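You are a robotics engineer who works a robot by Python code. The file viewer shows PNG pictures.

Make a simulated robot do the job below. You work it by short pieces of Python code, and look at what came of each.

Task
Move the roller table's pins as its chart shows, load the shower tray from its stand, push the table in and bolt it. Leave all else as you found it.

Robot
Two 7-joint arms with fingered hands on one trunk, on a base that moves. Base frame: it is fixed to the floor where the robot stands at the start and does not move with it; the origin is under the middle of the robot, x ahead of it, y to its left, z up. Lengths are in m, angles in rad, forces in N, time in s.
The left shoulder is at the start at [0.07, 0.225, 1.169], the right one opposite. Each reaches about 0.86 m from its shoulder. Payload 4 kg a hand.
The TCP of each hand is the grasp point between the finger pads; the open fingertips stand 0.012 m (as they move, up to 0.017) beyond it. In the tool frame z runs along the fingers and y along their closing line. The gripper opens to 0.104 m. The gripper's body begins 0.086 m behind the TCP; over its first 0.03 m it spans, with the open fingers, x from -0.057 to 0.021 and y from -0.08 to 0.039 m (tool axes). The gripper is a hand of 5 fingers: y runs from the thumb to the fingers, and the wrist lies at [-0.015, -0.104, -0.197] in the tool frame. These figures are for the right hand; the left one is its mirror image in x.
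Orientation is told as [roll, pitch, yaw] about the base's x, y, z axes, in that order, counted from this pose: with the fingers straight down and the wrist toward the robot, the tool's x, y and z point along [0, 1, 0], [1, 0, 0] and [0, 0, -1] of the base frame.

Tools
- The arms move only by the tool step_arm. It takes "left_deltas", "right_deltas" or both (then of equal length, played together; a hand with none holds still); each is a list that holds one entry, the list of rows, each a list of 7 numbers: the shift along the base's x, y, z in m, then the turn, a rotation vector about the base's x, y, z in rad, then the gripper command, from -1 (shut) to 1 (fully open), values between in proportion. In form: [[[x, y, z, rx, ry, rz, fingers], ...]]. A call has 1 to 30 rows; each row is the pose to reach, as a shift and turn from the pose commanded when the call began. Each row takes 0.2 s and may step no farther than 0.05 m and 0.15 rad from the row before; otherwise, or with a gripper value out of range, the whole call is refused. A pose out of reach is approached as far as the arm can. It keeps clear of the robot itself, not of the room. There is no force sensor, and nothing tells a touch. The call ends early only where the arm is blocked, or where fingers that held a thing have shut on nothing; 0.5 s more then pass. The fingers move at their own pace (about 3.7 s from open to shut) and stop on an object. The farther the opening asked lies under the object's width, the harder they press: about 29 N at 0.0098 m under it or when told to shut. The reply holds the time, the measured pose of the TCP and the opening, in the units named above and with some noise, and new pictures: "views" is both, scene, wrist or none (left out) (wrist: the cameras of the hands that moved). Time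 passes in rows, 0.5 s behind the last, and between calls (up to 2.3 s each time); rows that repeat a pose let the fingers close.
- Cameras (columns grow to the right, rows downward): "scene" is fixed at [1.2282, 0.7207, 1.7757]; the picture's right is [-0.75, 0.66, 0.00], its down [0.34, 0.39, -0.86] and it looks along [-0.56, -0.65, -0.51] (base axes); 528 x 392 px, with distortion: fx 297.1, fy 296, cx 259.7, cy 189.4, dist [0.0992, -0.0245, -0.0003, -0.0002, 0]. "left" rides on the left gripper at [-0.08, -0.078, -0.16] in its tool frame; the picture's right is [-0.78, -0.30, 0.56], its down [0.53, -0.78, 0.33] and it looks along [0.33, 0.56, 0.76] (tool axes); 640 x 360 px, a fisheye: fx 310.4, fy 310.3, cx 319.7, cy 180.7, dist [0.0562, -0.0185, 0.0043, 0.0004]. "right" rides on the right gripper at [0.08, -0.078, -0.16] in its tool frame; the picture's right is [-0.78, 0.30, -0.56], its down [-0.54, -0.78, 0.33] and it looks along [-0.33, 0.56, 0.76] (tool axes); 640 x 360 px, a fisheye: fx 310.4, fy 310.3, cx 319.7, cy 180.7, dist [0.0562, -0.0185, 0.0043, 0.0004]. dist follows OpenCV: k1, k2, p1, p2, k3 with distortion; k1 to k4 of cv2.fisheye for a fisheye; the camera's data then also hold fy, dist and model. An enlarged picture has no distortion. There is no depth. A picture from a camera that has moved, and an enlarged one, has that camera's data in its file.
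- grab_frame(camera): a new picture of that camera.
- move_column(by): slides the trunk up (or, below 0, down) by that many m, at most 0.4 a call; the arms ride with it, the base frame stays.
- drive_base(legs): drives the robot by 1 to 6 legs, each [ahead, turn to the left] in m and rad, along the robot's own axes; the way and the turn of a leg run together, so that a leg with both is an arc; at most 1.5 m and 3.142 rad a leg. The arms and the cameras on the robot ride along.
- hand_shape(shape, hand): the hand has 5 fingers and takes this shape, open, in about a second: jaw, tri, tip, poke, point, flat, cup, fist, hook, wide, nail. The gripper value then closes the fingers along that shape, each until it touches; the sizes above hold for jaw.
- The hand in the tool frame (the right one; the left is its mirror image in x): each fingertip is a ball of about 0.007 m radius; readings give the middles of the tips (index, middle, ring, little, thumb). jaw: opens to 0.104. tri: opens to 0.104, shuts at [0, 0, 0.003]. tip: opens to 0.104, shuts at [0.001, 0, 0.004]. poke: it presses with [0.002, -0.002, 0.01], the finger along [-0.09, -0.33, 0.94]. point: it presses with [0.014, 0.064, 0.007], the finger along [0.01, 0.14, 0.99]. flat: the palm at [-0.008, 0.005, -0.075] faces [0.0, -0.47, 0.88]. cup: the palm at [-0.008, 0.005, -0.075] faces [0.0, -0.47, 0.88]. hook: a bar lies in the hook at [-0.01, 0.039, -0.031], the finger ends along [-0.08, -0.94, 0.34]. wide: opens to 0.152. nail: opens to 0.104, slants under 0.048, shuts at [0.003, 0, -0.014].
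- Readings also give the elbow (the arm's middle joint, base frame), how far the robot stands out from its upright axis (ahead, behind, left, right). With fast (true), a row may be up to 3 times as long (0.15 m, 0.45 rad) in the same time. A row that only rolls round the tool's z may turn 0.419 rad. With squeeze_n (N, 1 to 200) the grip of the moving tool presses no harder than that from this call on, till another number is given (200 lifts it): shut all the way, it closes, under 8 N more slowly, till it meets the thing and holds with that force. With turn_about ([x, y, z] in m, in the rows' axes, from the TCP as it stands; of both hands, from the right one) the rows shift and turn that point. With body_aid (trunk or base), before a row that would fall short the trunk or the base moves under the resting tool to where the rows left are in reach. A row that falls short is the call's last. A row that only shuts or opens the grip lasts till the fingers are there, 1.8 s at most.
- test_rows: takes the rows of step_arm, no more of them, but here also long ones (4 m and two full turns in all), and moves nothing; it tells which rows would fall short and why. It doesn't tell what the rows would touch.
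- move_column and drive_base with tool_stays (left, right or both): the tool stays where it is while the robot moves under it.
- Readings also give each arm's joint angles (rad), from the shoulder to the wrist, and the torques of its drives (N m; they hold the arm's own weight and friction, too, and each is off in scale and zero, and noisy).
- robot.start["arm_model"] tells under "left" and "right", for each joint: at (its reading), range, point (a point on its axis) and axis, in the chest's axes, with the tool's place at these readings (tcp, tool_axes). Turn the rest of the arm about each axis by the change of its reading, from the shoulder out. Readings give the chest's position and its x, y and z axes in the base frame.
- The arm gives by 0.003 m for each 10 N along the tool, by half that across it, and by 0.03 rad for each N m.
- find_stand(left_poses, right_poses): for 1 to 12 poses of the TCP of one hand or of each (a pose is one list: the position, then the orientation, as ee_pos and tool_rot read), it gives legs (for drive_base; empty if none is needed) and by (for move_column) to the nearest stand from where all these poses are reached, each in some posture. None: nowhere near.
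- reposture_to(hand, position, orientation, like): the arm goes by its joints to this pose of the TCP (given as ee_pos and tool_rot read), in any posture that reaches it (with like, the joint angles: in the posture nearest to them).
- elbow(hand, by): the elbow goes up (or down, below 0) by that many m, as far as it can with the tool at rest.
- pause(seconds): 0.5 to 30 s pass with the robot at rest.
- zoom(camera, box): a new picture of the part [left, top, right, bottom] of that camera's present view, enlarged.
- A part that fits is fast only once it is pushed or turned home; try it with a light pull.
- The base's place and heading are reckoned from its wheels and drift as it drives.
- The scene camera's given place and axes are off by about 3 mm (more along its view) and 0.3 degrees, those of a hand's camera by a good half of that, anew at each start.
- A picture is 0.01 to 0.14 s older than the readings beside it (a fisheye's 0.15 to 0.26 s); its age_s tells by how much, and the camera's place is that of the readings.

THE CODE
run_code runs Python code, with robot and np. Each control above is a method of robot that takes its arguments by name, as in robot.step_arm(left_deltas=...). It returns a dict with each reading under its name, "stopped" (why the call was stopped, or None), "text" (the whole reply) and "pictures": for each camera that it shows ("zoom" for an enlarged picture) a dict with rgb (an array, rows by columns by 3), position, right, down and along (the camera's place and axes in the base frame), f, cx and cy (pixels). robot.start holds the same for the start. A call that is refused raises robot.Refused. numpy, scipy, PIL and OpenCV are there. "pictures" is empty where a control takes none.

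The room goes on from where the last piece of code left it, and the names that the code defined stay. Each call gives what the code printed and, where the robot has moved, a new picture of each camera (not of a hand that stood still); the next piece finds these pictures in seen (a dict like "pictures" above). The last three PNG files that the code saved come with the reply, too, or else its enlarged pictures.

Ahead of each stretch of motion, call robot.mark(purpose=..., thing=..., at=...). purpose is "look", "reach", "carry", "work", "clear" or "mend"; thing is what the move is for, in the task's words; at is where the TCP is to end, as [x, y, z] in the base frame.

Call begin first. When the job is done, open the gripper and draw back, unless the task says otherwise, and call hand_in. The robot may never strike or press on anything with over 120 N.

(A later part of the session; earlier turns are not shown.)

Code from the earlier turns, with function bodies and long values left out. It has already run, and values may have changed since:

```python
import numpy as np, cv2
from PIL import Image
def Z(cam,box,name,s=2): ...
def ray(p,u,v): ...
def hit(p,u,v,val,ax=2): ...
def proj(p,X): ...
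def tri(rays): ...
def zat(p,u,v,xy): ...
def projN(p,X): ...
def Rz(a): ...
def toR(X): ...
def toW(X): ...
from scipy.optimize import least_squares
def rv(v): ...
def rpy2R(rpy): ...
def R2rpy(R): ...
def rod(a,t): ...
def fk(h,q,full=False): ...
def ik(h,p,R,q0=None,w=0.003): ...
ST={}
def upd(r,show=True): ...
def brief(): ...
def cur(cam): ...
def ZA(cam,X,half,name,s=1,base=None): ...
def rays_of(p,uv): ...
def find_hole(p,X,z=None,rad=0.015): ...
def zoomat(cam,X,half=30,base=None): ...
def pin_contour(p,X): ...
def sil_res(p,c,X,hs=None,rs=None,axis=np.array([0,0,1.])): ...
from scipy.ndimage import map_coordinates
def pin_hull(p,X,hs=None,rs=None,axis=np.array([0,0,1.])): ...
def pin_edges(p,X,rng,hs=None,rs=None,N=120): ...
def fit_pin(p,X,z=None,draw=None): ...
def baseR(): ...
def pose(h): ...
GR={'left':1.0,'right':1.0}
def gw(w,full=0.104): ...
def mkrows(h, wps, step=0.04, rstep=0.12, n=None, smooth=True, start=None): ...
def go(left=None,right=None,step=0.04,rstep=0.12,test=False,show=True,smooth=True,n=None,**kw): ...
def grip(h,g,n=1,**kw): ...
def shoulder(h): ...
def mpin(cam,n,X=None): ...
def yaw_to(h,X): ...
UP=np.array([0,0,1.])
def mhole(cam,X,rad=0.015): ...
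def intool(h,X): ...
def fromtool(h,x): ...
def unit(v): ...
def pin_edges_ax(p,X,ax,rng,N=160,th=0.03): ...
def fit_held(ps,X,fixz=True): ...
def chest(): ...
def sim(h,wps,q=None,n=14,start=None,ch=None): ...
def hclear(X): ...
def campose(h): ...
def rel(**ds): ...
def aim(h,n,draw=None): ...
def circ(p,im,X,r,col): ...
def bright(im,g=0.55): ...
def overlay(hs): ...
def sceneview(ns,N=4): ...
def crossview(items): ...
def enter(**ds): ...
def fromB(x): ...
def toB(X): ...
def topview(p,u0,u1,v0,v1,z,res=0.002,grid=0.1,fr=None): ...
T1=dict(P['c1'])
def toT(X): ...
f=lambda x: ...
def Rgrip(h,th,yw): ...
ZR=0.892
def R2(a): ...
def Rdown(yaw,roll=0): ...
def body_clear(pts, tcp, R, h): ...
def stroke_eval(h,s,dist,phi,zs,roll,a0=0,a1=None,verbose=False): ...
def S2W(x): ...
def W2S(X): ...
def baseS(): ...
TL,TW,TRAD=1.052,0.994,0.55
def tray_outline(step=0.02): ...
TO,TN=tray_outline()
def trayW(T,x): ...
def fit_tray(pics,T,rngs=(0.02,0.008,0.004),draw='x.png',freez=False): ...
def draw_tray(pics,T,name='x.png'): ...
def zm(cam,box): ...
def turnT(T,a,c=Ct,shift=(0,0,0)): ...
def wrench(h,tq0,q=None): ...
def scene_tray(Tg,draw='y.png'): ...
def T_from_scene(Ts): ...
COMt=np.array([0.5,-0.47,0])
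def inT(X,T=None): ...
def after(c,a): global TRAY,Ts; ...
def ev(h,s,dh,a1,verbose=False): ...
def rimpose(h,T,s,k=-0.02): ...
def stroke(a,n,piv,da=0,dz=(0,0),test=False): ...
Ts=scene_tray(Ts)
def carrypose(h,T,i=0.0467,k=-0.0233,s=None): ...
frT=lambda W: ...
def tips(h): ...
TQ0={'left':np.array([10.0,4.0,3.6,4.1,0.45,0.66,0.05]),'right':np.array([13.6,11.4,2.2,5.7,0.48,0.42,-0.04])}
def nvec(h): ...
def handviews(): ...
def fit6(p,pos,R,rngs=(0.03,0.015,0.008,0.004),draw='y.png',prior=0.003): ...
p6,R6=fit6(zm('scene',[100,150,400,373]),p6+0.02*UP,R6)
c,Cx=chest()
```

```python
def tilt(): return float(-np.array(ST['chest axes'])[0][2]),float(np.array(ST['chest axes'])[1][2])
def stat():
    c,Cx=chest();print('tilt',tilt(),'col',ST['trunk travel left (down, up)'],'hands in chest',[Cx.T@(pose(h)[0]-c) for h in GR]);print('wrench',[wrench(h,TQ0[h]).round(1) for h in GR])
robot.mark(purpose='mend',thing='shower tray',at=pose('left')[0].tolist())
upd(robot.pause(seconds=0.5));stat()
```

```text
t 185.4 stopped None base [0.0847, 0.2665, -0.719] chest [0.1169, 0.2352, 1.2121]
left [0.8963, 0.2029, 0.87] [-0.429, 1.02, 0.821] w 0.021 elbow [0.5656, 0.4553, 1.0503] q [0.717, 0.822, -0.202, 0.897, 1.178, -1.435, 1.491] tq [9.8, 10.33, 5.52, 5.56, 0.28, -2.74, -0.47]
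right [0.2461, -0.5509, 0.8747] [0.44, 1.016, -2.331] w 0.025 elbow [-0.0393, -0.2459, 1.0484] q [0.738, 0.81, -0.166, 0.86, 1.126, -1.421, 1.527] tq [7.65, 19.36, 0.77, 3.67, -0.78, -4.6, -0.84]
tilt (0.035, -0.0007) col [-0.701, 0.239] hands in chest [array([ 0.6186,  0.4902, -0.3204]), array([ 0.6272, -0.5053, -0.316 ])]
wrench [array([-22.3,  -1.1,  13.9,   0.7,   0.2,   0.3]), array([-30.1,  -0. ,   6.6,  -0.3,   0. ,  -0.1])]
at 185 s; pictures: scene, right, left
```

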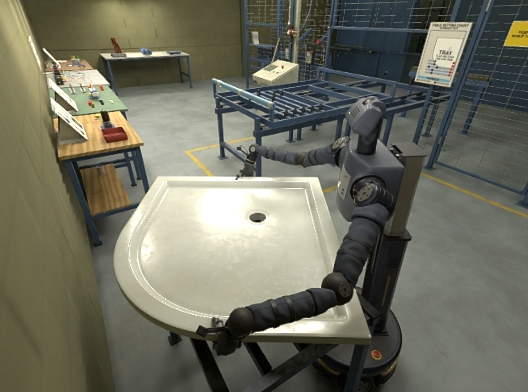

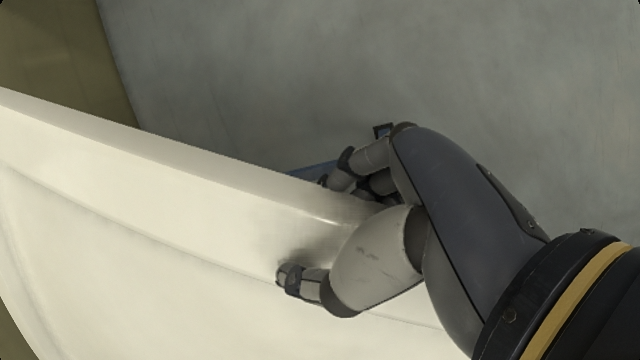

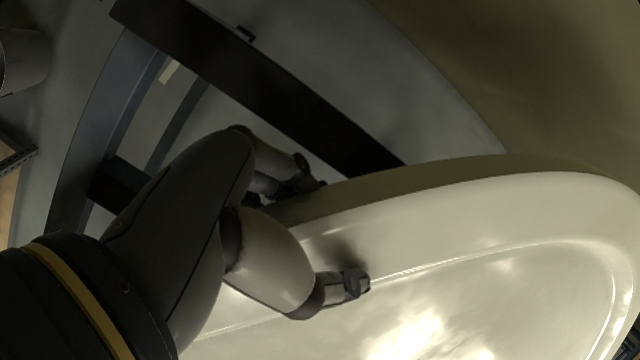

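```python
upd(robot.pause(seconds=0.5));stat();print(ST['left_fingertips'],ST['right_fingertips'])
Ts2=scene_tray(Ts)
```

```text
t 185.9 stopped None base [0.0842, 0.2669, -0.719] chest [0.0898, 0.2579, 1.2078]
left [0.8891, 0.205, 0.8761] [-0.483, 1.01, 0.752] w 0.0216 elbow [0.5787, 0.4291, 1.0567] q [0.826, 0.766, -0.246, 0.745, 1.133, -1.414, 1.408] tq [18.49, 3.47, 8.13, 16.13, 5.32, -1.52, -0.2]
right [0.2437, -0.5444, 0.8795] [0.496, 1.0, -2.254] w 0.0273 elbow [-0.0119, -0.25, 1.0615] q [0.846, 0.756, -0.213, 0.716, 1.079, -1.391, 1.447] tq [23.07, 8.05, 4.52, 16.64, 5.21, -1.89, -0.81]
tilt (0.0064, -0.0001) col [-0.701, 0.239] hands in chest [array([ 0.6376,  0.4877, -0.3276]), array([ 0.6471, -0.5013, -0.3243])]
wrench [array([-20.3, -21. ,  30.9,   1.7,  -1. ,   1.8]), array([-14.8,  21.5,  27.1,  -1.4,  -0.3,  -0.8])]
[[-0.0058, 0.0213, 0.0045], [0.0129, 0.0057, 0.0042], [0.0266, 0.0089, -0.0013], [0.0432, 0.0394, -0.0121], [-0.0087, -0.0266, 0.0014]] [[0.0062, 0.0265, 0.004], [-0.011, 0.0121, 0.0039], [-0.0273, 0.015, -0.0015], [-0.043, 0.056, -0.0185], [0.0118, -0.0204, 0.0023]]
scene: C [ 0.5978 -0.0841  0.892 ] yaw 58.255474199510246 [131] 0.00011924205271342805
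at 186 s; pictures: scene, right, left, y.png
```

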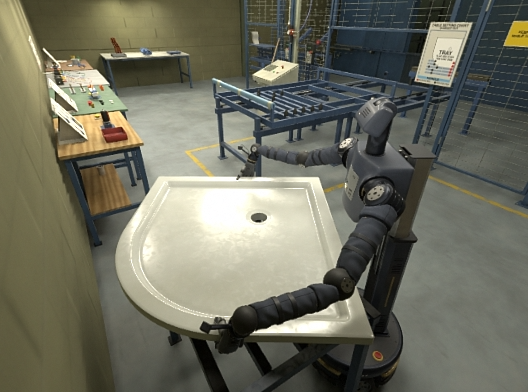

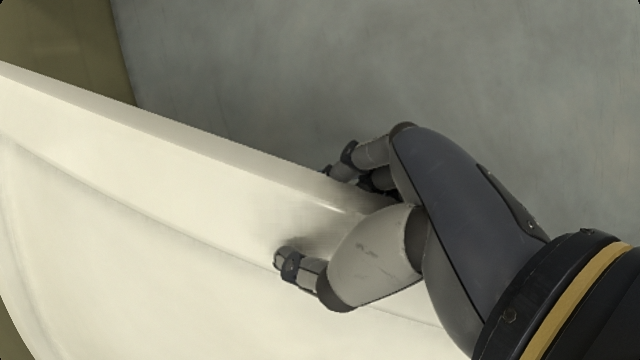

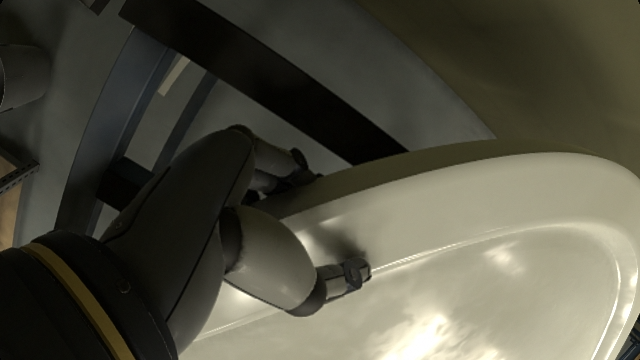

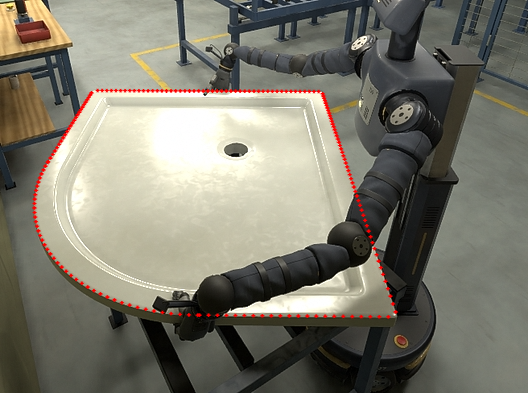

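```python
upd(robot.pause(seconds=1.0));stat();print(ST['left_fingertips'],ST['right_fingertips'])
Ts2=scene_tray(Ts);T2_=T_from_scene(Ts2);print([inT(pose(h)[0],T2_) for h in GR]);handviews()
```

```text
t 186.9 stopped None base [0.0846, 0.2666, -0.719] chest [0.0861, 0.2613, 1.2081]
left [0.8904, 0.2039, 0.8751] [-0.482, 1.008, 0.758] w 0.0218 elbow [0.5793, 0.4215, 1.0614] q [0.848, 0.754, -0.255, 0.707, 1.122, -1.405, 1.398] tq [18.5, 0.89, 6.88, 14.42, 4.81, 0.93, -0.13]
right [0.243, -0.5469, 0.8809] [0.485, 1.0, -2.272] w 0.0278 elbow [-0.0058, -0.2517, 1.0657] q [0.873, 0.744, -0.225, 0.672, 1.066, -1.386, 1.438] tq [23.41, 2.87, 3.63, 14.91, 4.86, 0.16, -0.66]
tilt (0.0033, -0.0002) col [-0.701, 0.239] hands in chest [array([ 0.6433,  0.4878, -0.3308]), array([ 0.6524, -0.5036, -0.3252])]
wrench [array([ -4.9, -16.3,  20.5,   1.2,  -1.1,   1.1]), array([ 2.5, 18.6, 16.5, -1. ,  0. , -0.1])]
[[-0.0039, 0.0208, 0.0026], [0.0145, 0.0045, 0.0044], [0.0266, 0.0089, -0.0013], [0.0432, 0.0394, -0.0121], [-0.0086, -0.0281, 0.0027]] [[0.0056, 0.0268, 0.0028], [-0.011, 0.0121, 0.0039], [-0.0273, 0.015, -0.0015], [-0.043, 0.056, -0.0185], [0.0106, -0.0219, 0.0019]]
scene: C [ 0.5965 -0.0832  0.892 ] yaw 58.27848234921326 [130] 0.00014641680086078265
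[array([ 1.0189, -0.5002, -0.0169]), array([ 0.0275, -0.4983, -0.0111])]
at 187 s; pictures: scene, y.png, x.png
```

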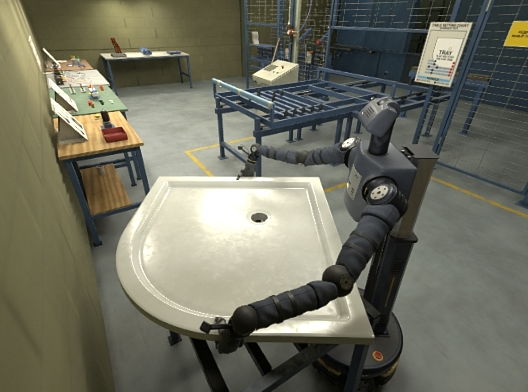

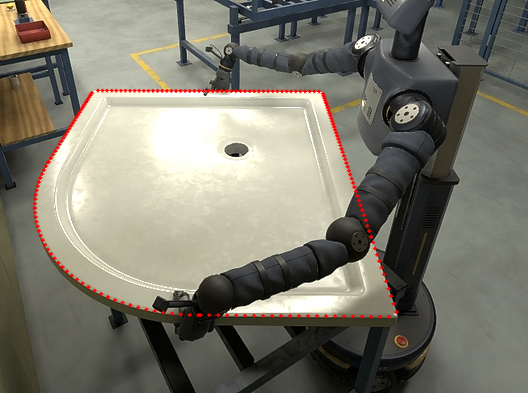

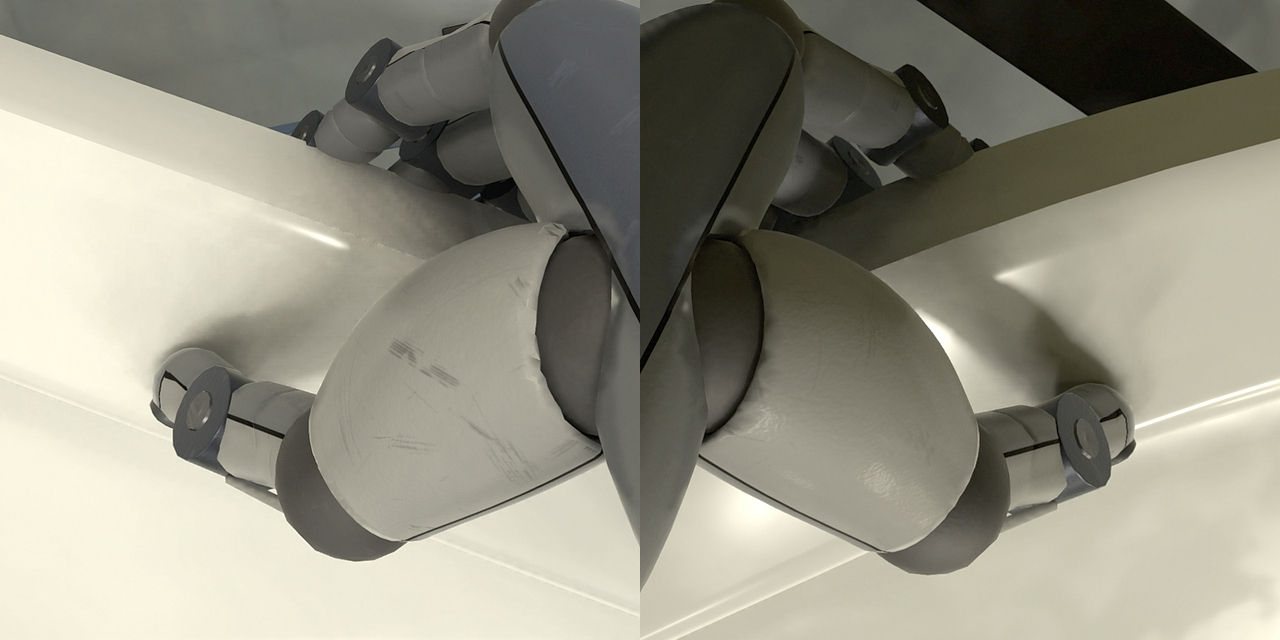

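```python
Ts=Ts2;TRAY=T2_
print(tips('left')[4],tips('right')[4])
robot.mark(purpose='carry',thing='shower tray',at=toW([-1.08,-2.04,0.915]).tolist())
rel(left=([0,0,0.006],5),right=([0,0,0.006],5));stat();print(tips('left')[4],tips('right')[4]);Ts2=scene_tray(Ts)
```

```text
[ 1.0044 -0.5076  0.0077] [ 0.0367 -0.5085  0.0091]
t 188.1 stopped None base [0.0846, 0.2666, -0.719] chest [0.0898, 0.2573, 1.208]
left [0.8906, 0.2038, 0.8755] [-0.471, 1.013, 0.767] w 0.0218 elbow [0.5786, 0.4231, 1.0597] q [0.846, 0.757, -0.253, 0.714, 1.124, -1.415, 1.403] tq [22.94, 1.42, 9.3, 17.35, 5.97, 1.56, -0.18]
right [0.2432, -0.5471, 0.8813] [0.475, 1.004, -2.281] w 0.0275 elbow [-0.007, -0.2547, 1.0655] q [0.869, 0.747, -0.222, 0.682, 1.066, -1.395, 1.447] tq [29.1, 4.22, 5.36, 17.78, 6.01, 0.57, -0.68]
tilt (0.0053, -0.0004) col [-0.701, 0.239] hands in chest [array([ 0.6386,  0.4886, -0.3289]), array([ 0.648 , -0.5029, -0.3234])]
wrench [array([ -4.3, -17.6,  28.5,   1.4,  -1.3,   1.2]), array([ 3. , 19.3, 26.1, -1.1,  0.2, -0. ])]
[ 1.0054 -0.5057  0.0072] [ 0.0368 -0.5081  0.0085]
scene: C [ 0.5965 -0.0833  0.892 ] yaw 58.27904176496883 [130] 0.00014772906789532216
at 188 s; pictures: scene, y.png
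```

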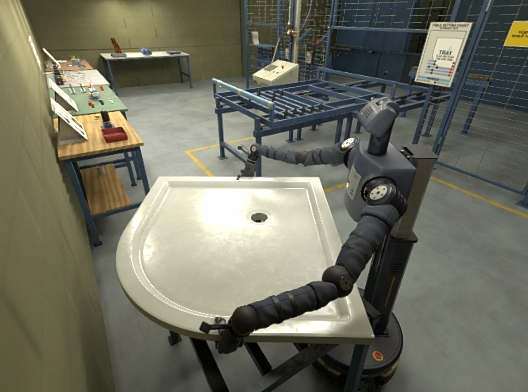

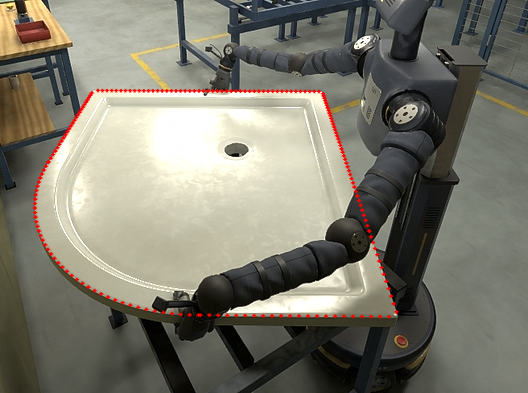

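```python
rel(left=([0,0,0.004],4),right=([0,0,0.004],4));stat();print(tips('left')[4],tips('right')[4]);Ts2=scene_tray(Ts);print(ST['left_fingertips'],ST['right_fingertips'])
```

```text
t 189.1 stopped None base [0.0846, 0.2666, -0.719] chest [0.0907, 0.2573, 1.2059]
left [0.8913, 0.2031, 0.876] [-0.468, 1.015, 0.771] w 0.0222 elbow [0.5785, 0.4267, 1.0603] q [0.843, 0.761, -0.25, 0.723, 1.126, -1.419, 1.408] tq [23.88, 2.41, 10.75, 18.79, 6.67, 1.49, -0.12]
right [0.2448, -0.5465, 0.8803] [0.468, 1.005, -2.287] w 0.0281 elbow [-0.009, -0.2489, 1.0619] q [0.866, 0.75, -0.22, 0.693, 1.068, -1.401, 1.454] tq [30.24, 5.65, 6.33, 19.45, 6.78, 0.88, -0.68]
tilt (0.0069, -0.0002) col [-0.701, 0.239] hands in chest [array([ 0.6396,  0.4877, -0.3254]), array([ 0.6484, -0.5022, -0.3212])]
wrench [array([ -8. , -19. ,  32.9,   1.4,  -1.7,   1.5]), array([ 0.3, 20.3, 30.1, -1.2, -0.4, -0.3])]
[ 1.0054 -0.5067  0.0077] [ 0.0374 -0.5093  0.0088]
scene: C [ 0.5966 -0.0833  0.892 ] yaw 58.2733669918663 [129] 0.000142072651880094
[[-0.0039, 0.0208, 0.0026], [0.0139, 0.0058, 0.0045], [0.0266, 0.0089, -0.0013], [0.0428, 0.0398, -0.0119], [-0.0065, -0.027, 0.0016]] [[0.0046, 0.0281, 0.0033], [-0.0111, 0.0143, 0.0042], [-0.0269, 0.0158, -0.0022], [-0.043, 0.056, -0.0185], [0.0105, -0.0218, 0.001]]
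at 189 s; pictures: scene, y.png
```

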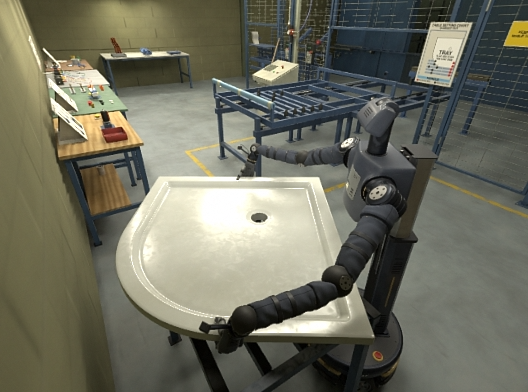

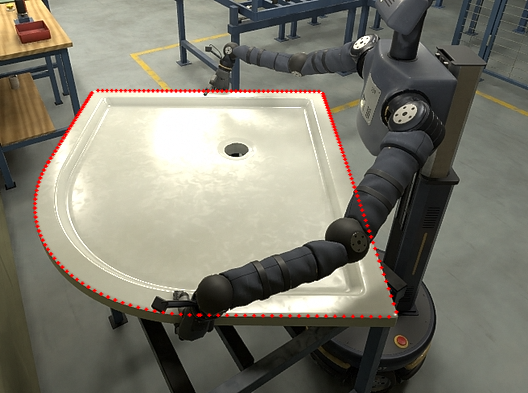

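```python
FW=Rz(ST['robot x, y, heading'][2])@np.array([1.,0,0])
d=0.005*UP+0.001*FW
rel(left=(d,5),right=(d,5));stat();print(tips('left')[4],tips('right')[4]);Ts2=scene_tray(Ts);print(ST['left_fingertips'],ST['right_fingertips'])
```

```text
t 190.2 stopped None base [0.0846, 0.2666, -0.719] chest [0.0914, 0.2561, 1.2081]
left [0.8913, 0.2021, 0.8771] [-0.465, 1.014, 0.77] w 0.0226 elbow [0.5822, 0.4266, 1.0623] q [0.846, 0.761, -0.25, 0.721, 1.124, -1.422, 1.407] tq [26.06, 2.62, 12.15, 20.71, 7.56, 1.26, -0.1]
right [0.2447, -0.5457, 0.8822] [0.459, 1.007, -2.296] w 0.0294 elbow [-0.0088, -0.2518, 1.0641] q [0.871, 0.749, -0.22, 0.689, 1.066, -1.408, 1.456] tq [35.4, 6.14, 7.47, 21.91, 7.7, 1.49, -0.72]
tilt (0.0084, -0.0005) col [-0.701, 0.239] hands in chest [array([ 0.6392,  0.4878, -0.3254]), array([ 0.6472, -0.5008, -0.3207])]
wrench [array([-10.6, -21.4,  38.9,   1.5,  -1.9,   1.8]), array([ 3. , 20.9, 37.3, -1.4, -0.2, -0.2])]
[ 1.005  -0.508   0.0077] [ 0.0385 -0.5077  0.0092]
scene: C [ 0.5973 -0.0839  0.892 ] yaw 58.19503476318412 [130] 0.00013742349266909857
[[-0.0044, 0.0219, 0.0026], [0.0141, 0.0071, 0.004], [0.0267, 0.0098, -0.0007], [0.0428, 0.0398, -0.0119], [-0.007, -0.0258, 0.002]] [[0.0049, 0.0283, 0.0025], [-0.0116, 0.0135, 0.0048], [-0.0283, 0.017, 0.0001], [-0.043, 0.056, -0.0185], [0.0089, -0.0209, 0.0017]]
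at 190 s; pictures: scene, y.png
```

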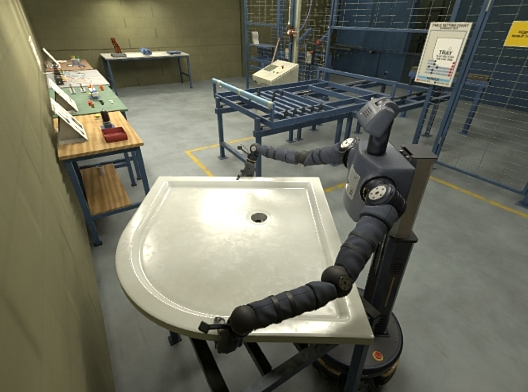

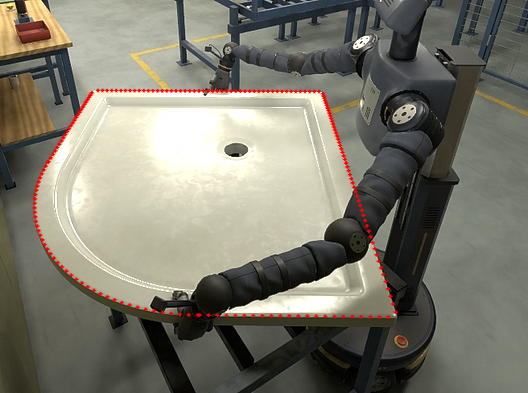

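```python
def both(d,n,rot=np.zeros(3),about=None,dl=np.zeros(3),dr=np.zeros(3),test=False,show=True):
    ts=(1-np.cos(np.pi*(np.arange(n)+1)/n))/2;Aa={};C=(pose('left')[0]+pose('right')[0])/2 if about is None else about
    for h,e in [('left',dl),('right',dr)]:
        p=pose(h)[0];Aa[h+'_deltas']=[[[*map(float,C+rv(np.array(rot)*t)@(p-C)-p+(np.array(d)+e)*t),*map(float,np.array(rot)*t),GR[h]] for t in ts]]
    if test: print(robot.test_rows(**Aa)['text'].split('\n')[0]);return
    upd(robot.step_arm(**Aa),show)
    if ST['stopped']: print('STOPPED',ST['stopped'])
both(0.015*UP,10);stat();print(tips('left')[4],tips('right')[4]);print(ST['left_fingertips'],ST['right_fingertips'])
p6,R6=fit6(zm('scene',[100,150,400,373]),Ts[:3]+0.012*UP,Rz(Ts[3]))
```

```text
t 193.0 stopped stopped in row 10 (right hand): the arm was blocked; the commanded pose is now the measured one base [0.0848, 0.2664, -0.719] chest [0.1892, 0.1748, 1.2202]
left [0.9546, 0.1805, 0.88] [-0.201, 1.119, 1.149] w 0.0184 elbow [0.5669, 0.4789, 1.0637] q [0.703, 0.89, -0.12, 0.948, 1.264, -1.529, 1.632] tq [19.38, 20.59, 17.42, 8.92, 1.64, 2.31, 0.3]
right [0.2729, -0.5975, 0.8851] [0.15, 1.117, -2.695] w 0.0261 elbow [-0.063, -0.244, 1.063] q [0.723, 0.88, -0.084, 0.911, 1.218, -1.548, 1.663] tq [19.85, 43.25, 9.77, 6.38, -1.92, 2.9, 0.29]
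STOPPED stopped in row 10 (right hand): the arm was blocked; the commanded pose is now the measured one
tilt (0.1142, -0.002) col [-0.702, 0.238] hands in chest [array([ 0.6066,  0.5097, -0.2717]), array([ 0.6069, -0.5247, -0.2686])]
wrench [array([-18.8,  12.5,  30.1,   0.2,  -1.7,   1.3]), array([-23.1, -28.9,  24.6,  -0.8,  -1.5,  -1. ])]
[ 1.0325 -0.5663  0.0074] [ 0.0155 -0.5557  0.0082]
[[-0.005, 0.0229, 0.0048], [0.0158, 0.0137, 0.0064], [0.0287, 0.0159, 0.0013], [0.0421, 0.0379, -0.0116], [0.0011, -0.0221, 0.0009]] [[0.0059, 0.028, 0.0035], [-0.0138, 0.0196, 0.008], [-0.0278, 0.0246, 0.0009], [-0.0436, 0.0556, -0.018], [-0.0011, -0.0166, -0.0005]]
n 78 res 0.00077 COM [ 0.5799 -0.1001  0.8888] slope x,y [-0.007  -0.0132] corner z [0.8861 0.8787 0.8992 0.8908]
at 193 s; pictures: scene, right, left, y.png
```

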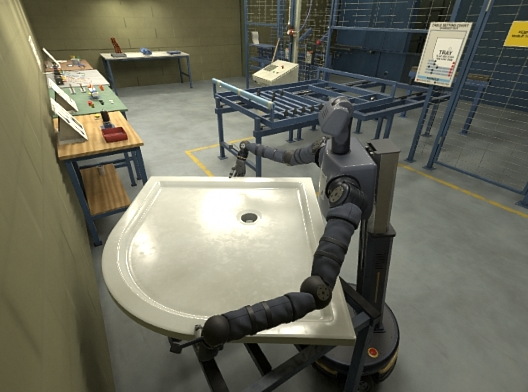

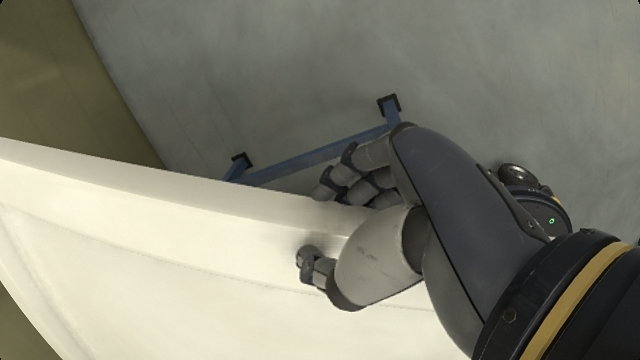

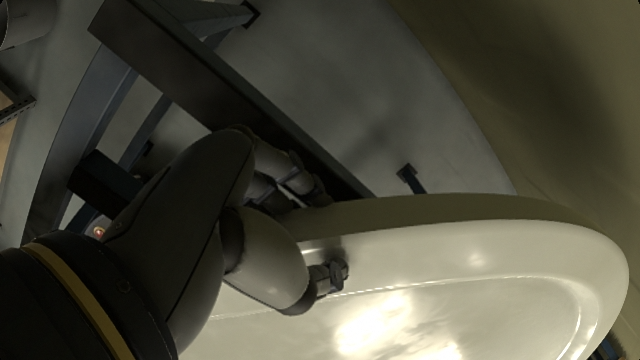

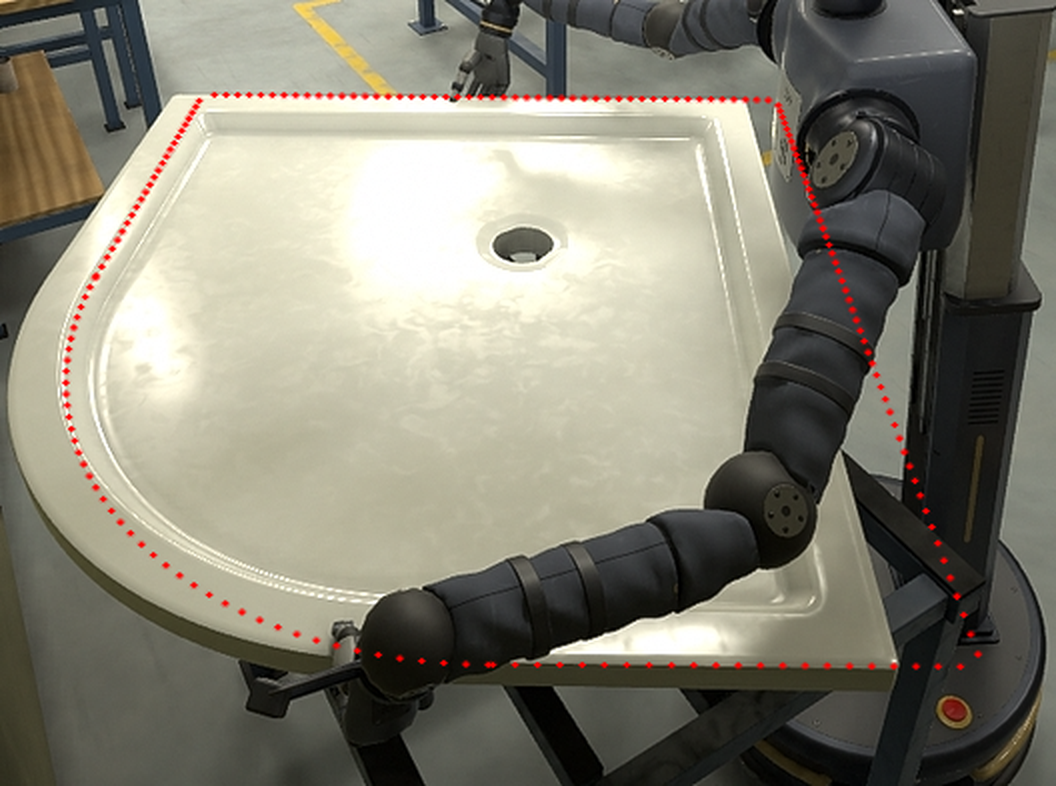

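```python
robot.mark(purpose='mend',thing='shower tray',at=pose('left')[0].tolist())
rows=[[0,0,-0.008,0,0,0,-1],[0,0,-0.012,0,0,0,-1]]
upd(robot.step_arm(left_deltas=[rows],right_deltas=[rows]));stat();print(ST['left_fingertips'],ST['right_fingertips'])
```

```text
t 196.2 stopped stopped in row 2 (left hand): the arm was blocked; the commanded pose is now the measured one base [0.085, 0.2663, -0.721] chest [0.1963, 0.164, 1.2203]
left [0.9631, 0.1777, 0.9063] [-0.4, 1.11, 0.991] w 0.0177 elbow [0.5604, 0.5003, 1.0581] q [0.597, 0.942, -0.037, 1.101, 1.307, -1.478, 1.686] tq [20.03, 19.37, 20.76, 11.52, 4.19, 3.05, -0.04]
right [0.2607, -0.6109, 0.9113] [0.311, 1.098, -2.593] w 0.0208 elbow [-0.0925, -0.2394, 1.0607] q [0.616, 0.944, 0.002, 1.07, 1.251, -1.522, 1.735] tq [15.39, 18.34, 5.76, 10.94, 5.58, -1.72, -0.2]
tilt (0.1237, -0.0005) col [-0.703, 0.237] hands in chest [array([ 0.6004,  0.5177, -0.2413]), array([ 0.5949, -0.5383, -0.2375])]
wrench [array([-27.8,   6. ,  34.4,  -0.4,  -3.4,   1.6]), array([-27.8,  11.2,  17.3,   1.1,  -2.1,  -1.1])]
[[-0.0057, 0.0225, 0.004], [0.0185, 0.0228, 0.0098], [0.0298, 0.0241, 0.0002], [0.0433, 0.0401, -0.0112], [-0.0032, -0.0114, -0.0012]] [[0.0052, 0.0104, -0.0002], [-0.0134, 0.0229, 0.0091], [-0.0272, 0.031, 0.0004], [-0.0436, 0.0556, -0.018], [0.0024, 0.0022, -0.0061]]
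at 196 s; pictures: scene, right, left
```

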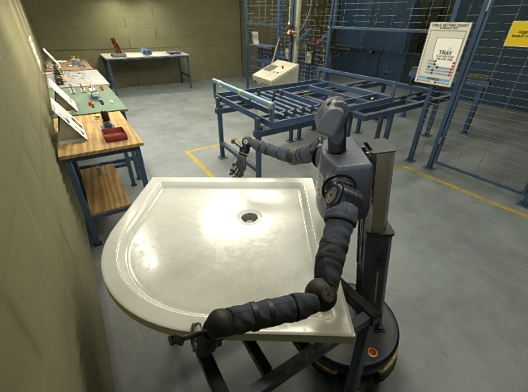

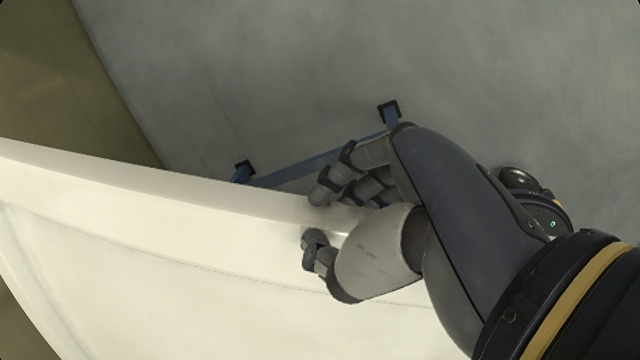

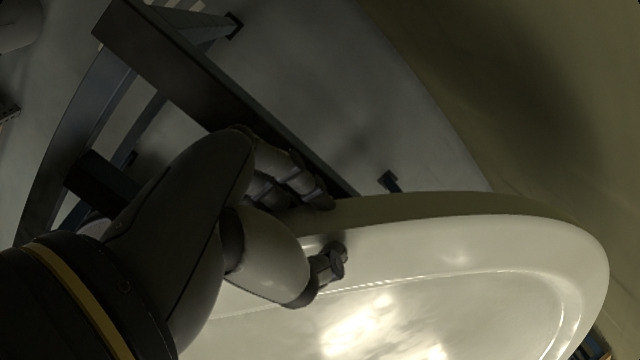

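```python
d=0.028*FW-0.032*UP;LF=Rz(np.pi/2)@FW
upd(robot.step_arm(left_deltas=[[[*map(float,d-0.004*LF),0,0,0,-1]]],right_deltas=[[[*map(float,d),0,0,0,-1]]]));stat();print(ST['left_fingertips'],ST['right_fingertips'])
for i in range(4):
    if ST['stopped']: break
    upd(robot.pause(seconds=0.6),False);print(ST['time'],[pose(h)[0] for h in GR]);stat()
    if tilt()[0]>0.135: break
```

```text
t 198.6 stopped stopped in row 1 (right hand): the held thing left the tool; the commanded pose is now the measured one base [0.0847, 0.2666, -0.712] chest [0.1167, 0.2919, 1.2092]
left [0.9154, 0.1715, 0.8881] [-0.588, 0.801, 0.626] w 0.0244 elbow [0.5737, 0.4029, 1.0432] q [0.824, 0.668, -0.229, 0.963, 0.848, -1.375, 1.515] tq [18.84, -10.26, 4.34, 22.74, 12.09, -1.64, -1.04]
right [0.3107, -0.528, 0.9378] [0.458, 0.689, -2.06] w 0.0001 elbow [0.034, -0.2594, 1.0925] q [1.038, 0.689, -0.372, 0.684, 0.883, -1.393, 1.311] tq [2.86, 2.46, -0.8, -0.8, 0.93, -1.21, 0.21]
tilt (0.0045, -0.0376) col [-0.703, 0.237] hands in chest [array([ 0.6839,  0.4437, -0.3016]), array([ 0.6848, -0.4821, -0.2867])]
wrench [array([-37.9, -43.6,  32.3,  -0.4,  -3.9,   0.9]), array([  6.2,   4.2, -21.2,   1.3,   0.6,   0.2])]
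[[-0.0074, 0.0311, 0.0048], [0.0088, 0.0279, 0.0113], [0.0285, 0.0239, 0.0024], [0.043, 0.0375, -0.0122], [-0.0089, -0.0142, 0.0005]] [[0.0066, 0.0041, 0.004], [-0.0114, 0.0023, 0.0041], [-0.0276, 0.017, -0.0005], [-0.038, 0.0581, -0.0205], [0.0, -0.0065, 0.0021]]
at 199 s; pictures: scene, right, left
```

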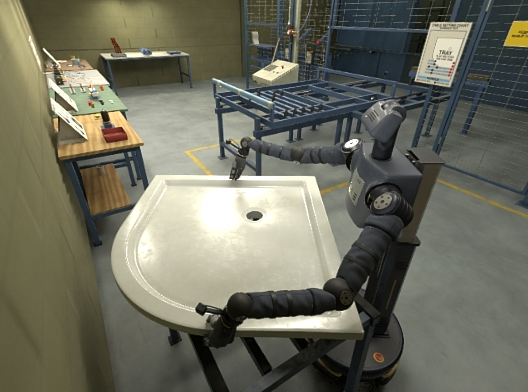

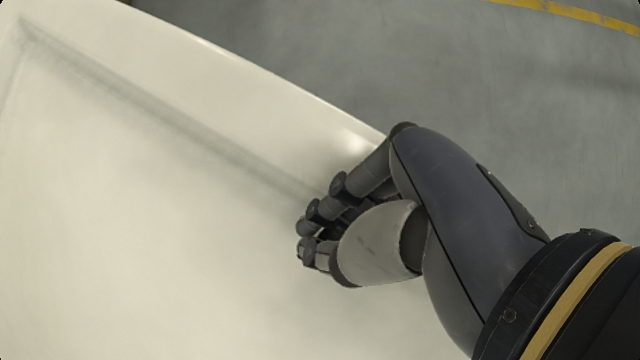

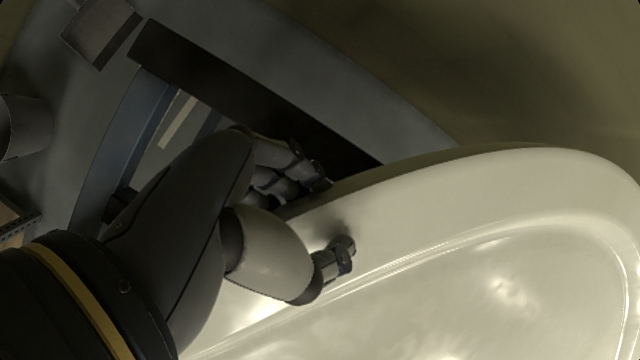

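```python
d=0.008*FW+0.022*LF-0.012*UP
upd(robot.step_arm(left_deltas=[[[*map(float,d),0,0,0,1]]],right_deltas=[[[0,0,0.03,0,0,0,-1]]]));GR['left']=1;stat();print(ST['left_fingertips'])
for i in range(3):
    upd(robot.pause(seconds=0.7),False);print(ST['time'],[pose(h)[0] for h in GR]);stat()
Ts=scene_tray(turnT(Ts,0,shift=0.03*FW));TRAY=T_from_scene(Ts);brief()
```

```text
t 201.9 stopped stopped in row 1 (left hand): the arm was blocked; the commanded pose is now the measured one base [0.0842, 0.267, -0.716] chest [0.0867, 0.2615, 1.2075]
left [0.9339, 0.1247, 0.9058] [-0.649, 0.776, 0.55] w 0.1027 elbow [0.5914, 0.3487, 1.0898] q [1.086, 0.567, -0.26, 0.497, 0.833, -1.225, 1.265] tq [12.92, 2.61, 2.18, 6.82, 0.52, 0.83, 0.09]
right [0.3108, -0.564, 0.9403] [0.501, 0.778, -2.107] w 0.0001 elbow [0.0619, -0.2637, 1.1194] q [1.169, 0.621, -0.37, 0.51, 0.845, -1.368, 1.335] tq [17.44, 6.65, 1.32, 6.82, 0.45, 0.57, -0.1]
tilt (0.0024, -0.0001) col [-0.703, 0.237] hands in chest [array([ 0.729 ,  0.4541, -0.2999]), array([ 0.7123, -0.4745, -0.2656])]
wrench [array([ 1.3, -4.3,  5. ,  1.1,  0.6,  0.4]), array([ 7.1,  4.3,  2.8, -1. ,  1.4,  0. ])]
[[-0.0058, 0.057, 0.0029], [0.0113, 0.0581, 0.0038], [0.0273, 0.0604, 0.0002], [0.0427, 0.0578, -0.0192], [-0.0009, -0.059, 0.0024]]
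202.6 [array([0.9315, 0.1326, 0.8967]), array([ 0.3022, -0.5655,  0.9347])]
tilt (-0.0001, -0.0002) col [-0.703, 0.237] hands in chest [array([ 0.7238,  0.4582, -0.3118]), array([ 0.7088, -0.4815, -0.274 ])]
wrench [array([ 2.9, -3.8,  3.1,  1.1,  0.8,  0.3]), array([ 6.8,  2.3,  1.8, -0.6,  1.3,  0.2])]
203.3 [array([0.9301, 0.1387, 0.8879]), array([ 0.2968, -0.5642,  0.9284])]
tilt (0.0003, -0.0001) col [-0.703, 0.237] hands in chest [array([ 0.7184,  0.4619, -0.3203]), array([ 0.7035, -0.4841, -0.28  ])]
wrench [array([ 2.9, -1.6,  2.3,  0.7,  0.9,  0. ]), array([ 8.2,  3.1,  0.2, -0.9,  1.6,  0.1])]
204.0 [array([0.9301, 0.1451, 0.88  ]), array([ 0.2971, -0.5633,  0.9267])]
tilt (0.0002, -0.0003) col [-0.703, 0.237] hands in chest [array([ 0.7143,  0.4665, -0.3283]), array([ 0.7031, -0.4835, -0.2819])]
wrench [array([ 2.8, -3.5,  2.9,  1. ,  1. ,  0.2]), array([ 5.8,  1.7,  0.7, -0.8,  1.3,  0.1])]
scene: C [ 0.6043 -0.1406  0.892 ] yaw 55.6785638155754 [130] 0.00012515231605584725
t 204.0 stopped None base [0.0842, 0.267, -0.716] chest [0.0853, 0.2633, 1.2085]
left [0.9301, 0.1451, 0.88] [-0.566, 0.816, 0.647] w 0.1027 elbow [0.597, 0.3413, 1.1028] q [1.117, 0.559, -0.262, 0.365, 0.822, -1.215, 1.244] tq [12.52, 2.1, 1.24, 5.33, 0.37, 0.57, 0.1]
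right [0.2971, -0.5633, 0.9267] [0.453, 0.792, -2.178] w 0.0001 elbow [0.0596, -0.2641, 1.1183] q [1.169, 0.621, -0.37, 0.463, 0.834, -1.365, 1.346] tq [16.22, 8.33, 0.94, 5.42, -0.01, 0.43, -0.12]
at 204 s; pictures: scene, right, left, y.png
```

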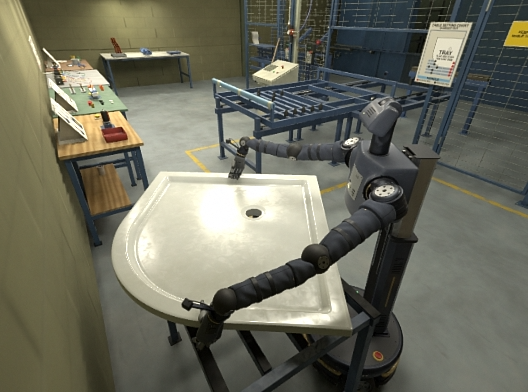

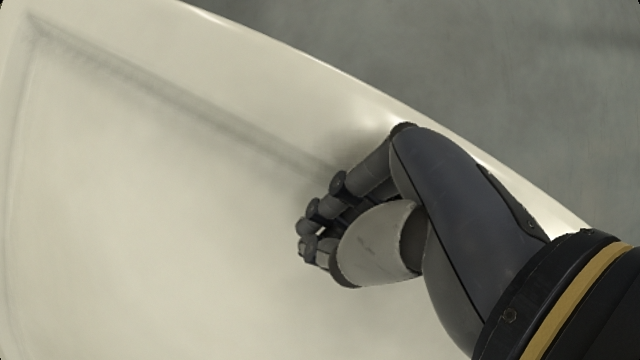

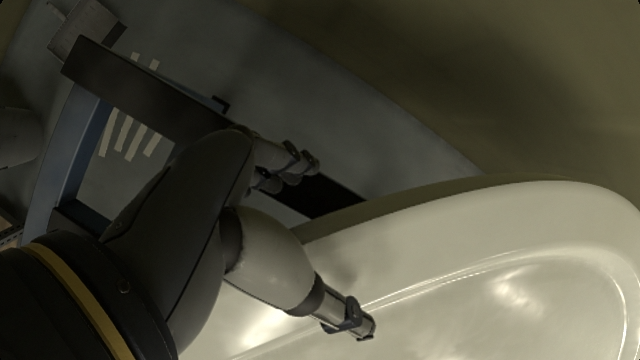

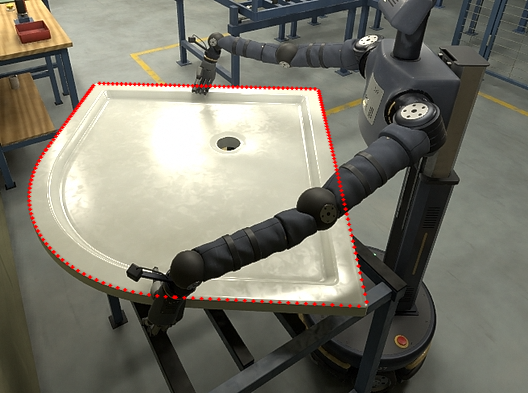

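```python
def B2scene(x): return toW(W2S(fromB(x)))
p=zm('scene',[320,90,470,392]);s=3;im=cv2.resize(bright(p['rgb'],0.7),None,fx=s,fy=s,interpolation=cv2.INTER_CUBIC);p['s']=s
def L(a,b,col): cv2.line(im,tuple(map(int,proj(p,B2scene(a)))),tuple(map(int,proj(p,B2scene(b)))),col,1)
for x,col in [(-0.06,(255,0,0)),(-0.18,(0,255,0))]:
    for y in [0.06,-0.06]: L([x,y,0.3],[x,y,0.95],col)
for a in np.arange(0,6.3,0.1): L([0.27*np.cos(a),0.27*np.sin(a),0.28],[0.27*np.cos(a+0.05),0.27*np.sin(a+0.05),0.28],(255,255,0))
zc=ST['chest position'][2]-0.2
L([0.13,-0.16,zc],[0.13,0.16,zc],(0,255,255));L([-0.06,0.16,zc],[0.13,0.16,zc],(0,255,255))
Image.fromarray(im[:,350:1250]).save('x.png')
b87=np.array([-1.1824,-1.0498,0])
for z in [0.26,0.3]: print(z,[Rz(1.725)@(hit(T1,*uv,z)-b87) for uv in [(1180,1208),(1200,1232),(1128,1278),(950,1012),(690,1190)]])
print(inT(fromB([0,0,0])),np.degrees(ST['robot x, y, heading'][2]-TRAY[3]+np.pi/2))
```

```text
0.26 [array([-0.044 , -0.0942,  0.26  ]), array([-0.0588, -0.0795,  0.26  ]), array([-0.0431, -0.0107,  0.26  ]), array([ 0.1464, -0.2201,  0.26  ]), array([0.2496, 0.1306, 0.26  ])]
0.3 [array([-0.0285, -0.0817,  0.3   ]), array([-0.0427, -0.0676,  0.3   ]), array([-0.0277, -0.0018,  0.3   ]), array([ 0.1534, -0.2019,  0.3   ]), array([0.252 , 0.1331, 0.3   ])]
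[ 0.5566  0.1913 -0.892 ] 2.2369972766400372
at 204 s; pictures: x.png
```

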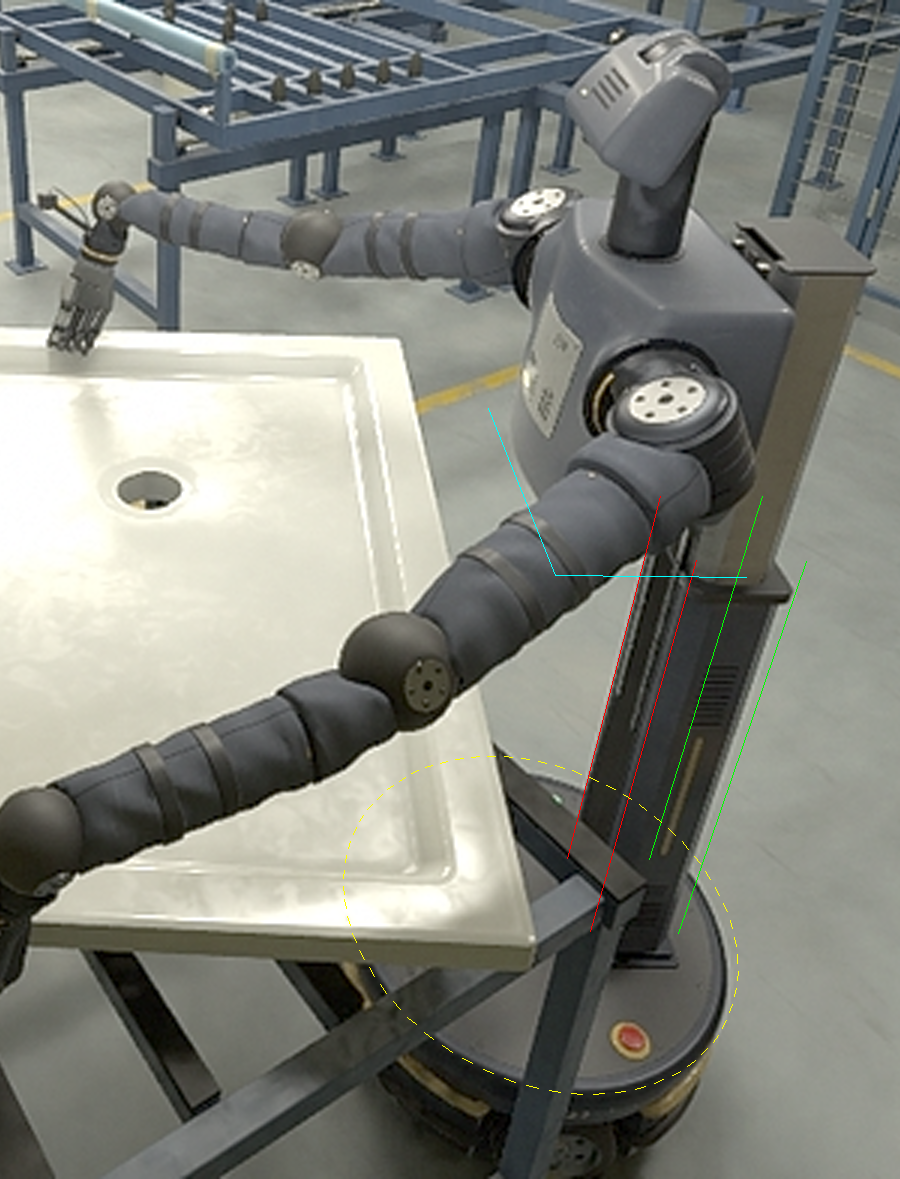

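```python
GP={'left':dict(th=37,yw=22,s=0.53),'right':dict(th=37,yw=20,s=0.472)}
def carrypose(h,T,i=0.040,k=-0.021,ds=0,G=None):
    G=G or GP[h];s=G['s']+ds;ex=0
    if h=='left':
        a=np.arcsin(max(0,s-(TW-TRAD))/(TRAD-0.04));g=np.array([TL+0.004-TRAD+(TRAD-i)*np.cos(a),-s,k]);ex=-max(0,G['s']-0.025-(TW-TRAD))/TRAD
    else: g=np.array([i-0.003,-s,k])
    return trayW(T,g),Rz(T[3]-np.pi/2+ex)@Rgrip(h,np.radians(G['th']),np.radians(G['yw']))
for h,opts in [('left',[(37,22,0.5),(37,22,0.53),(37,27,0.5)]),('right',[(37,20,0.5),(37,20,0.472),(42,22,0.5)])]:
  for th,yw,s in opts:
    for ne,lat in [(-0.02,0.55),(0.02,0.69)]:
      for dz in [0.27]:
        Tb=np.array([ne,-lat,-dz,np.pi/2]);p,R=carrypose(h,Tb,G=dict(th=th,yw=yw,s=s));q,e,pts=ik(h,p,R,q0=[0.5,1.1,-0.2,1.5,1.3,-1.4,1.9]);print(h,th,yw,s,ne,lat,p.round(3),q.round(2),round(e,4),'elbow',(pts[3]+[0,0,dz]).round(2))
```

```text
left 37 22 0.5 -0.02 0.55 [ 0.48   0.463 -0.291] [-0.    1.14  0.14  1.62  1.39 -1.42  1.78] 0.0001 elbow [0.09 0.53 0.13]
left 37 22 0.5 0.02 0.69 [ 0.52   0.323 -0.291] [ 0.35  1.03 -0.3   1.83  1.22 -1.42  2.18] 0.0 elbow [0.15 0.5  0.11]
left 37 22 0.53 -0.02 0.55 [ 0.51   0.459 -0.291] [ 0.25  1.16 -0.14  1.51  1.43 -1.4   1.72] 0.0 elbow [0.12 0.53 0.15]
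left 37 22 0.53 0.02 0.69 [ 0.55   0.319 -0.291] [ 0.49  0.94 -0.36  1.7   1.2  -1.47  2.08] 0.0 elbow [0.18 0.49 0.1 ]
left 37 27 0.5 -0.02 0.55 [ 0.48   0.463 -0.291] [ 0.19  1.58 -0.53  1.68  1.78 -0.86  1.85] 0.0001 elbow [0.09 0.56 0.27]
left 37 27 0.5 0.02 0.69 [ 0.52   0.323 -0.291] [ 0.27  1.03 -0.25  1.89  1.16 -1.36  2.26] 0.0 elbow [0.13 0.51 0.11]
right 37 20 0.5 -0.02 0.55 [ 0.48  -0.513 -0.291] [ 0.05  1.17  0.11  1.46  1.44 -1.44  1.67] 0.0001 elbow [ 0.1  -0.53  0.15]
right 37 20 0.5 0.02 0.69 [ 0.52  -0.653 -0.291] [ 1.01  1.02 -0.36  0.39  1.17 -1.53  1.01] 0.0006 elbow [ 0.23 -0.5   0.19]
right 37 20 0.472 -0.02 0.55 [ 0.452 -0.513 -0.291] [ 0.28  1.63 -0.65  1.55  1.96 -0.96  1.6 ] 0.0001 elbow [ 0.08 -0.56  0.28]
right 37 20 0.472 0.02 0.69 [ 0.492 -0.653 -0.291] [ 0.75  1.11 -0.25  0.64  1.31 -1.55  1.11] 0.0002 elbow [ 0.19 -0.52  0.17]
right 42 22 0.5 -0.02 0.55 [ 0.48  -0.513 -0.291] [ 0.13  1.52 -0.37  1.55  1.7  -1.03  1.76] 0.0001 elbow [ 0.09 -0.55  0.25]
right 42 22 0.5 0.02 0.69 [ 0.52  -0.653 -0.291] [ 0.78  1.09 -0.29  0.68  1.24 -1.47  1.18] 0.0002 elbow [ 0.19 -0.51  0.17]
at 204 s; pictures: none, as the robot has not moved
```

```python
GP['right']=dict(th=39,yw=22,s=0.475)
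print(tips('left'),tips('right'))
robot.mark(purpose='mend',thing='shower tray',at=carrypose('left',TRAY)[0].tolist())
hd=ST['robot x, y, heading'][2]
Tf=np.r_[fromB([-0.02,-0.56,ZR]),hd+np.pi/2]
pl,pr=pose('left')[0],pose('right')[0]
go(left=[(pl+0.02*LF+0.02*UP,),(pl+0.02*LF+0.09*UP-0.02*FW,),carrypose('left',Tf,-0.012,0.085,-0.015)+(1,)],right=[(pr+0.05*UP,None,-1),carrypose('right',Tf,-0.012,0.085,-0.015)+(1,)],step=0.03)
upd(robot.drive_base(legs=[[0.208,-0.039]]));print(inT(fromB([0,0,0])),np.degrees(ST['robot x, y, heading'][2]-TRAY[3]+np.pi/2));stat()
```

```text
[[ 1.0854 -0.5213 -0.0531]
 [ 1.0814 -0.5064 -0.0607]
 [ 1.0815 -0.4908 -0.0661]
 [ 1.0895 -0.4684 -0.0587]
 [ 1.0062 -0.5033  0.0299]] [[ 0.0966 -0.5407  0.0313]
 [ 0.1003 -0.5242  0.0278]
 [ 0.1006 -0.5074  0.0238]
 [ 0.0694 -0.4938  0.0026]
 [ 0.1042 -0.5336  0.0357]]
t 209.3 stopped None base [0.0842, 0.267, -0.716] chest [0.085, 0.2618, 1.2082]
left [0.7921, 0.3178, 0.9743] [-0.4, 0.915, 0.74] w 0.1027 elbow [0.5619, 0.2203, 1.1412] q [1.354, 0.12, 1.47, 1.445, -1.026, -1.906, 0.269] tq [10.48, 0.37, -7.82, -0.08, 0.39, 0.06, 0.1]
right [0.039, -0.4625, 0.9752] [0.387, 0.885, -2.291] w 0.0972 elbow [-0.1967, -0.1919, 1.0731] q [-0.024, 1.121, 0.496, 1.429, 1.314, -1.688, 1.55] tq [6.18, 24.59, 4.27, 3.14, 0.29, 0.39, -0.13]
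t 211.6 stopped None base [0.2384, 0.1197, -0.758] chest [0.2405, 0.1232, 1.2087]
left [0.9508, 0.151, 0.976] [-0.392, 0.916, 0.709] w 0.1027 elbow [0.715, 0.0645, 1.141] q [1.353, 0.12, 1.466, 1.442, -1.028, -1.908, 0.272] tq [10.99, 0.4, -7.71, 0.36, 0.48, -0.05, 0.06]
right [0.1681, -0.599, 0.976] [0.384, 0.884, -2.331] w 0.0973 elbow [-0.0589, -0.3209, 1.0716] q [-0.023, 1.121, 0.49, 1.426, 1.316, -1.688, 1.55] tq [5.82, 24.44, 4.65, 3.48, 0.32, 0.41, -0.07]
[ 0.555  -0.0219 -0.892 ] -0.16942546290942237
tilt (-0.0007, 0.0001) col [-0.704, 0.236] hands in chest [array([ 0.4975,  0.5075, -0.2331]), array([ 0.4427, -0.5751, -0.2329])]
wrench [array([12.7, -1.8, 20.5,  1.8,  4.4, -1.2]), array([ -6.6, -10.6,   8.6,   0.7,   0.3,   0.5])]
at 212 s; pictures: scene, right, left
```

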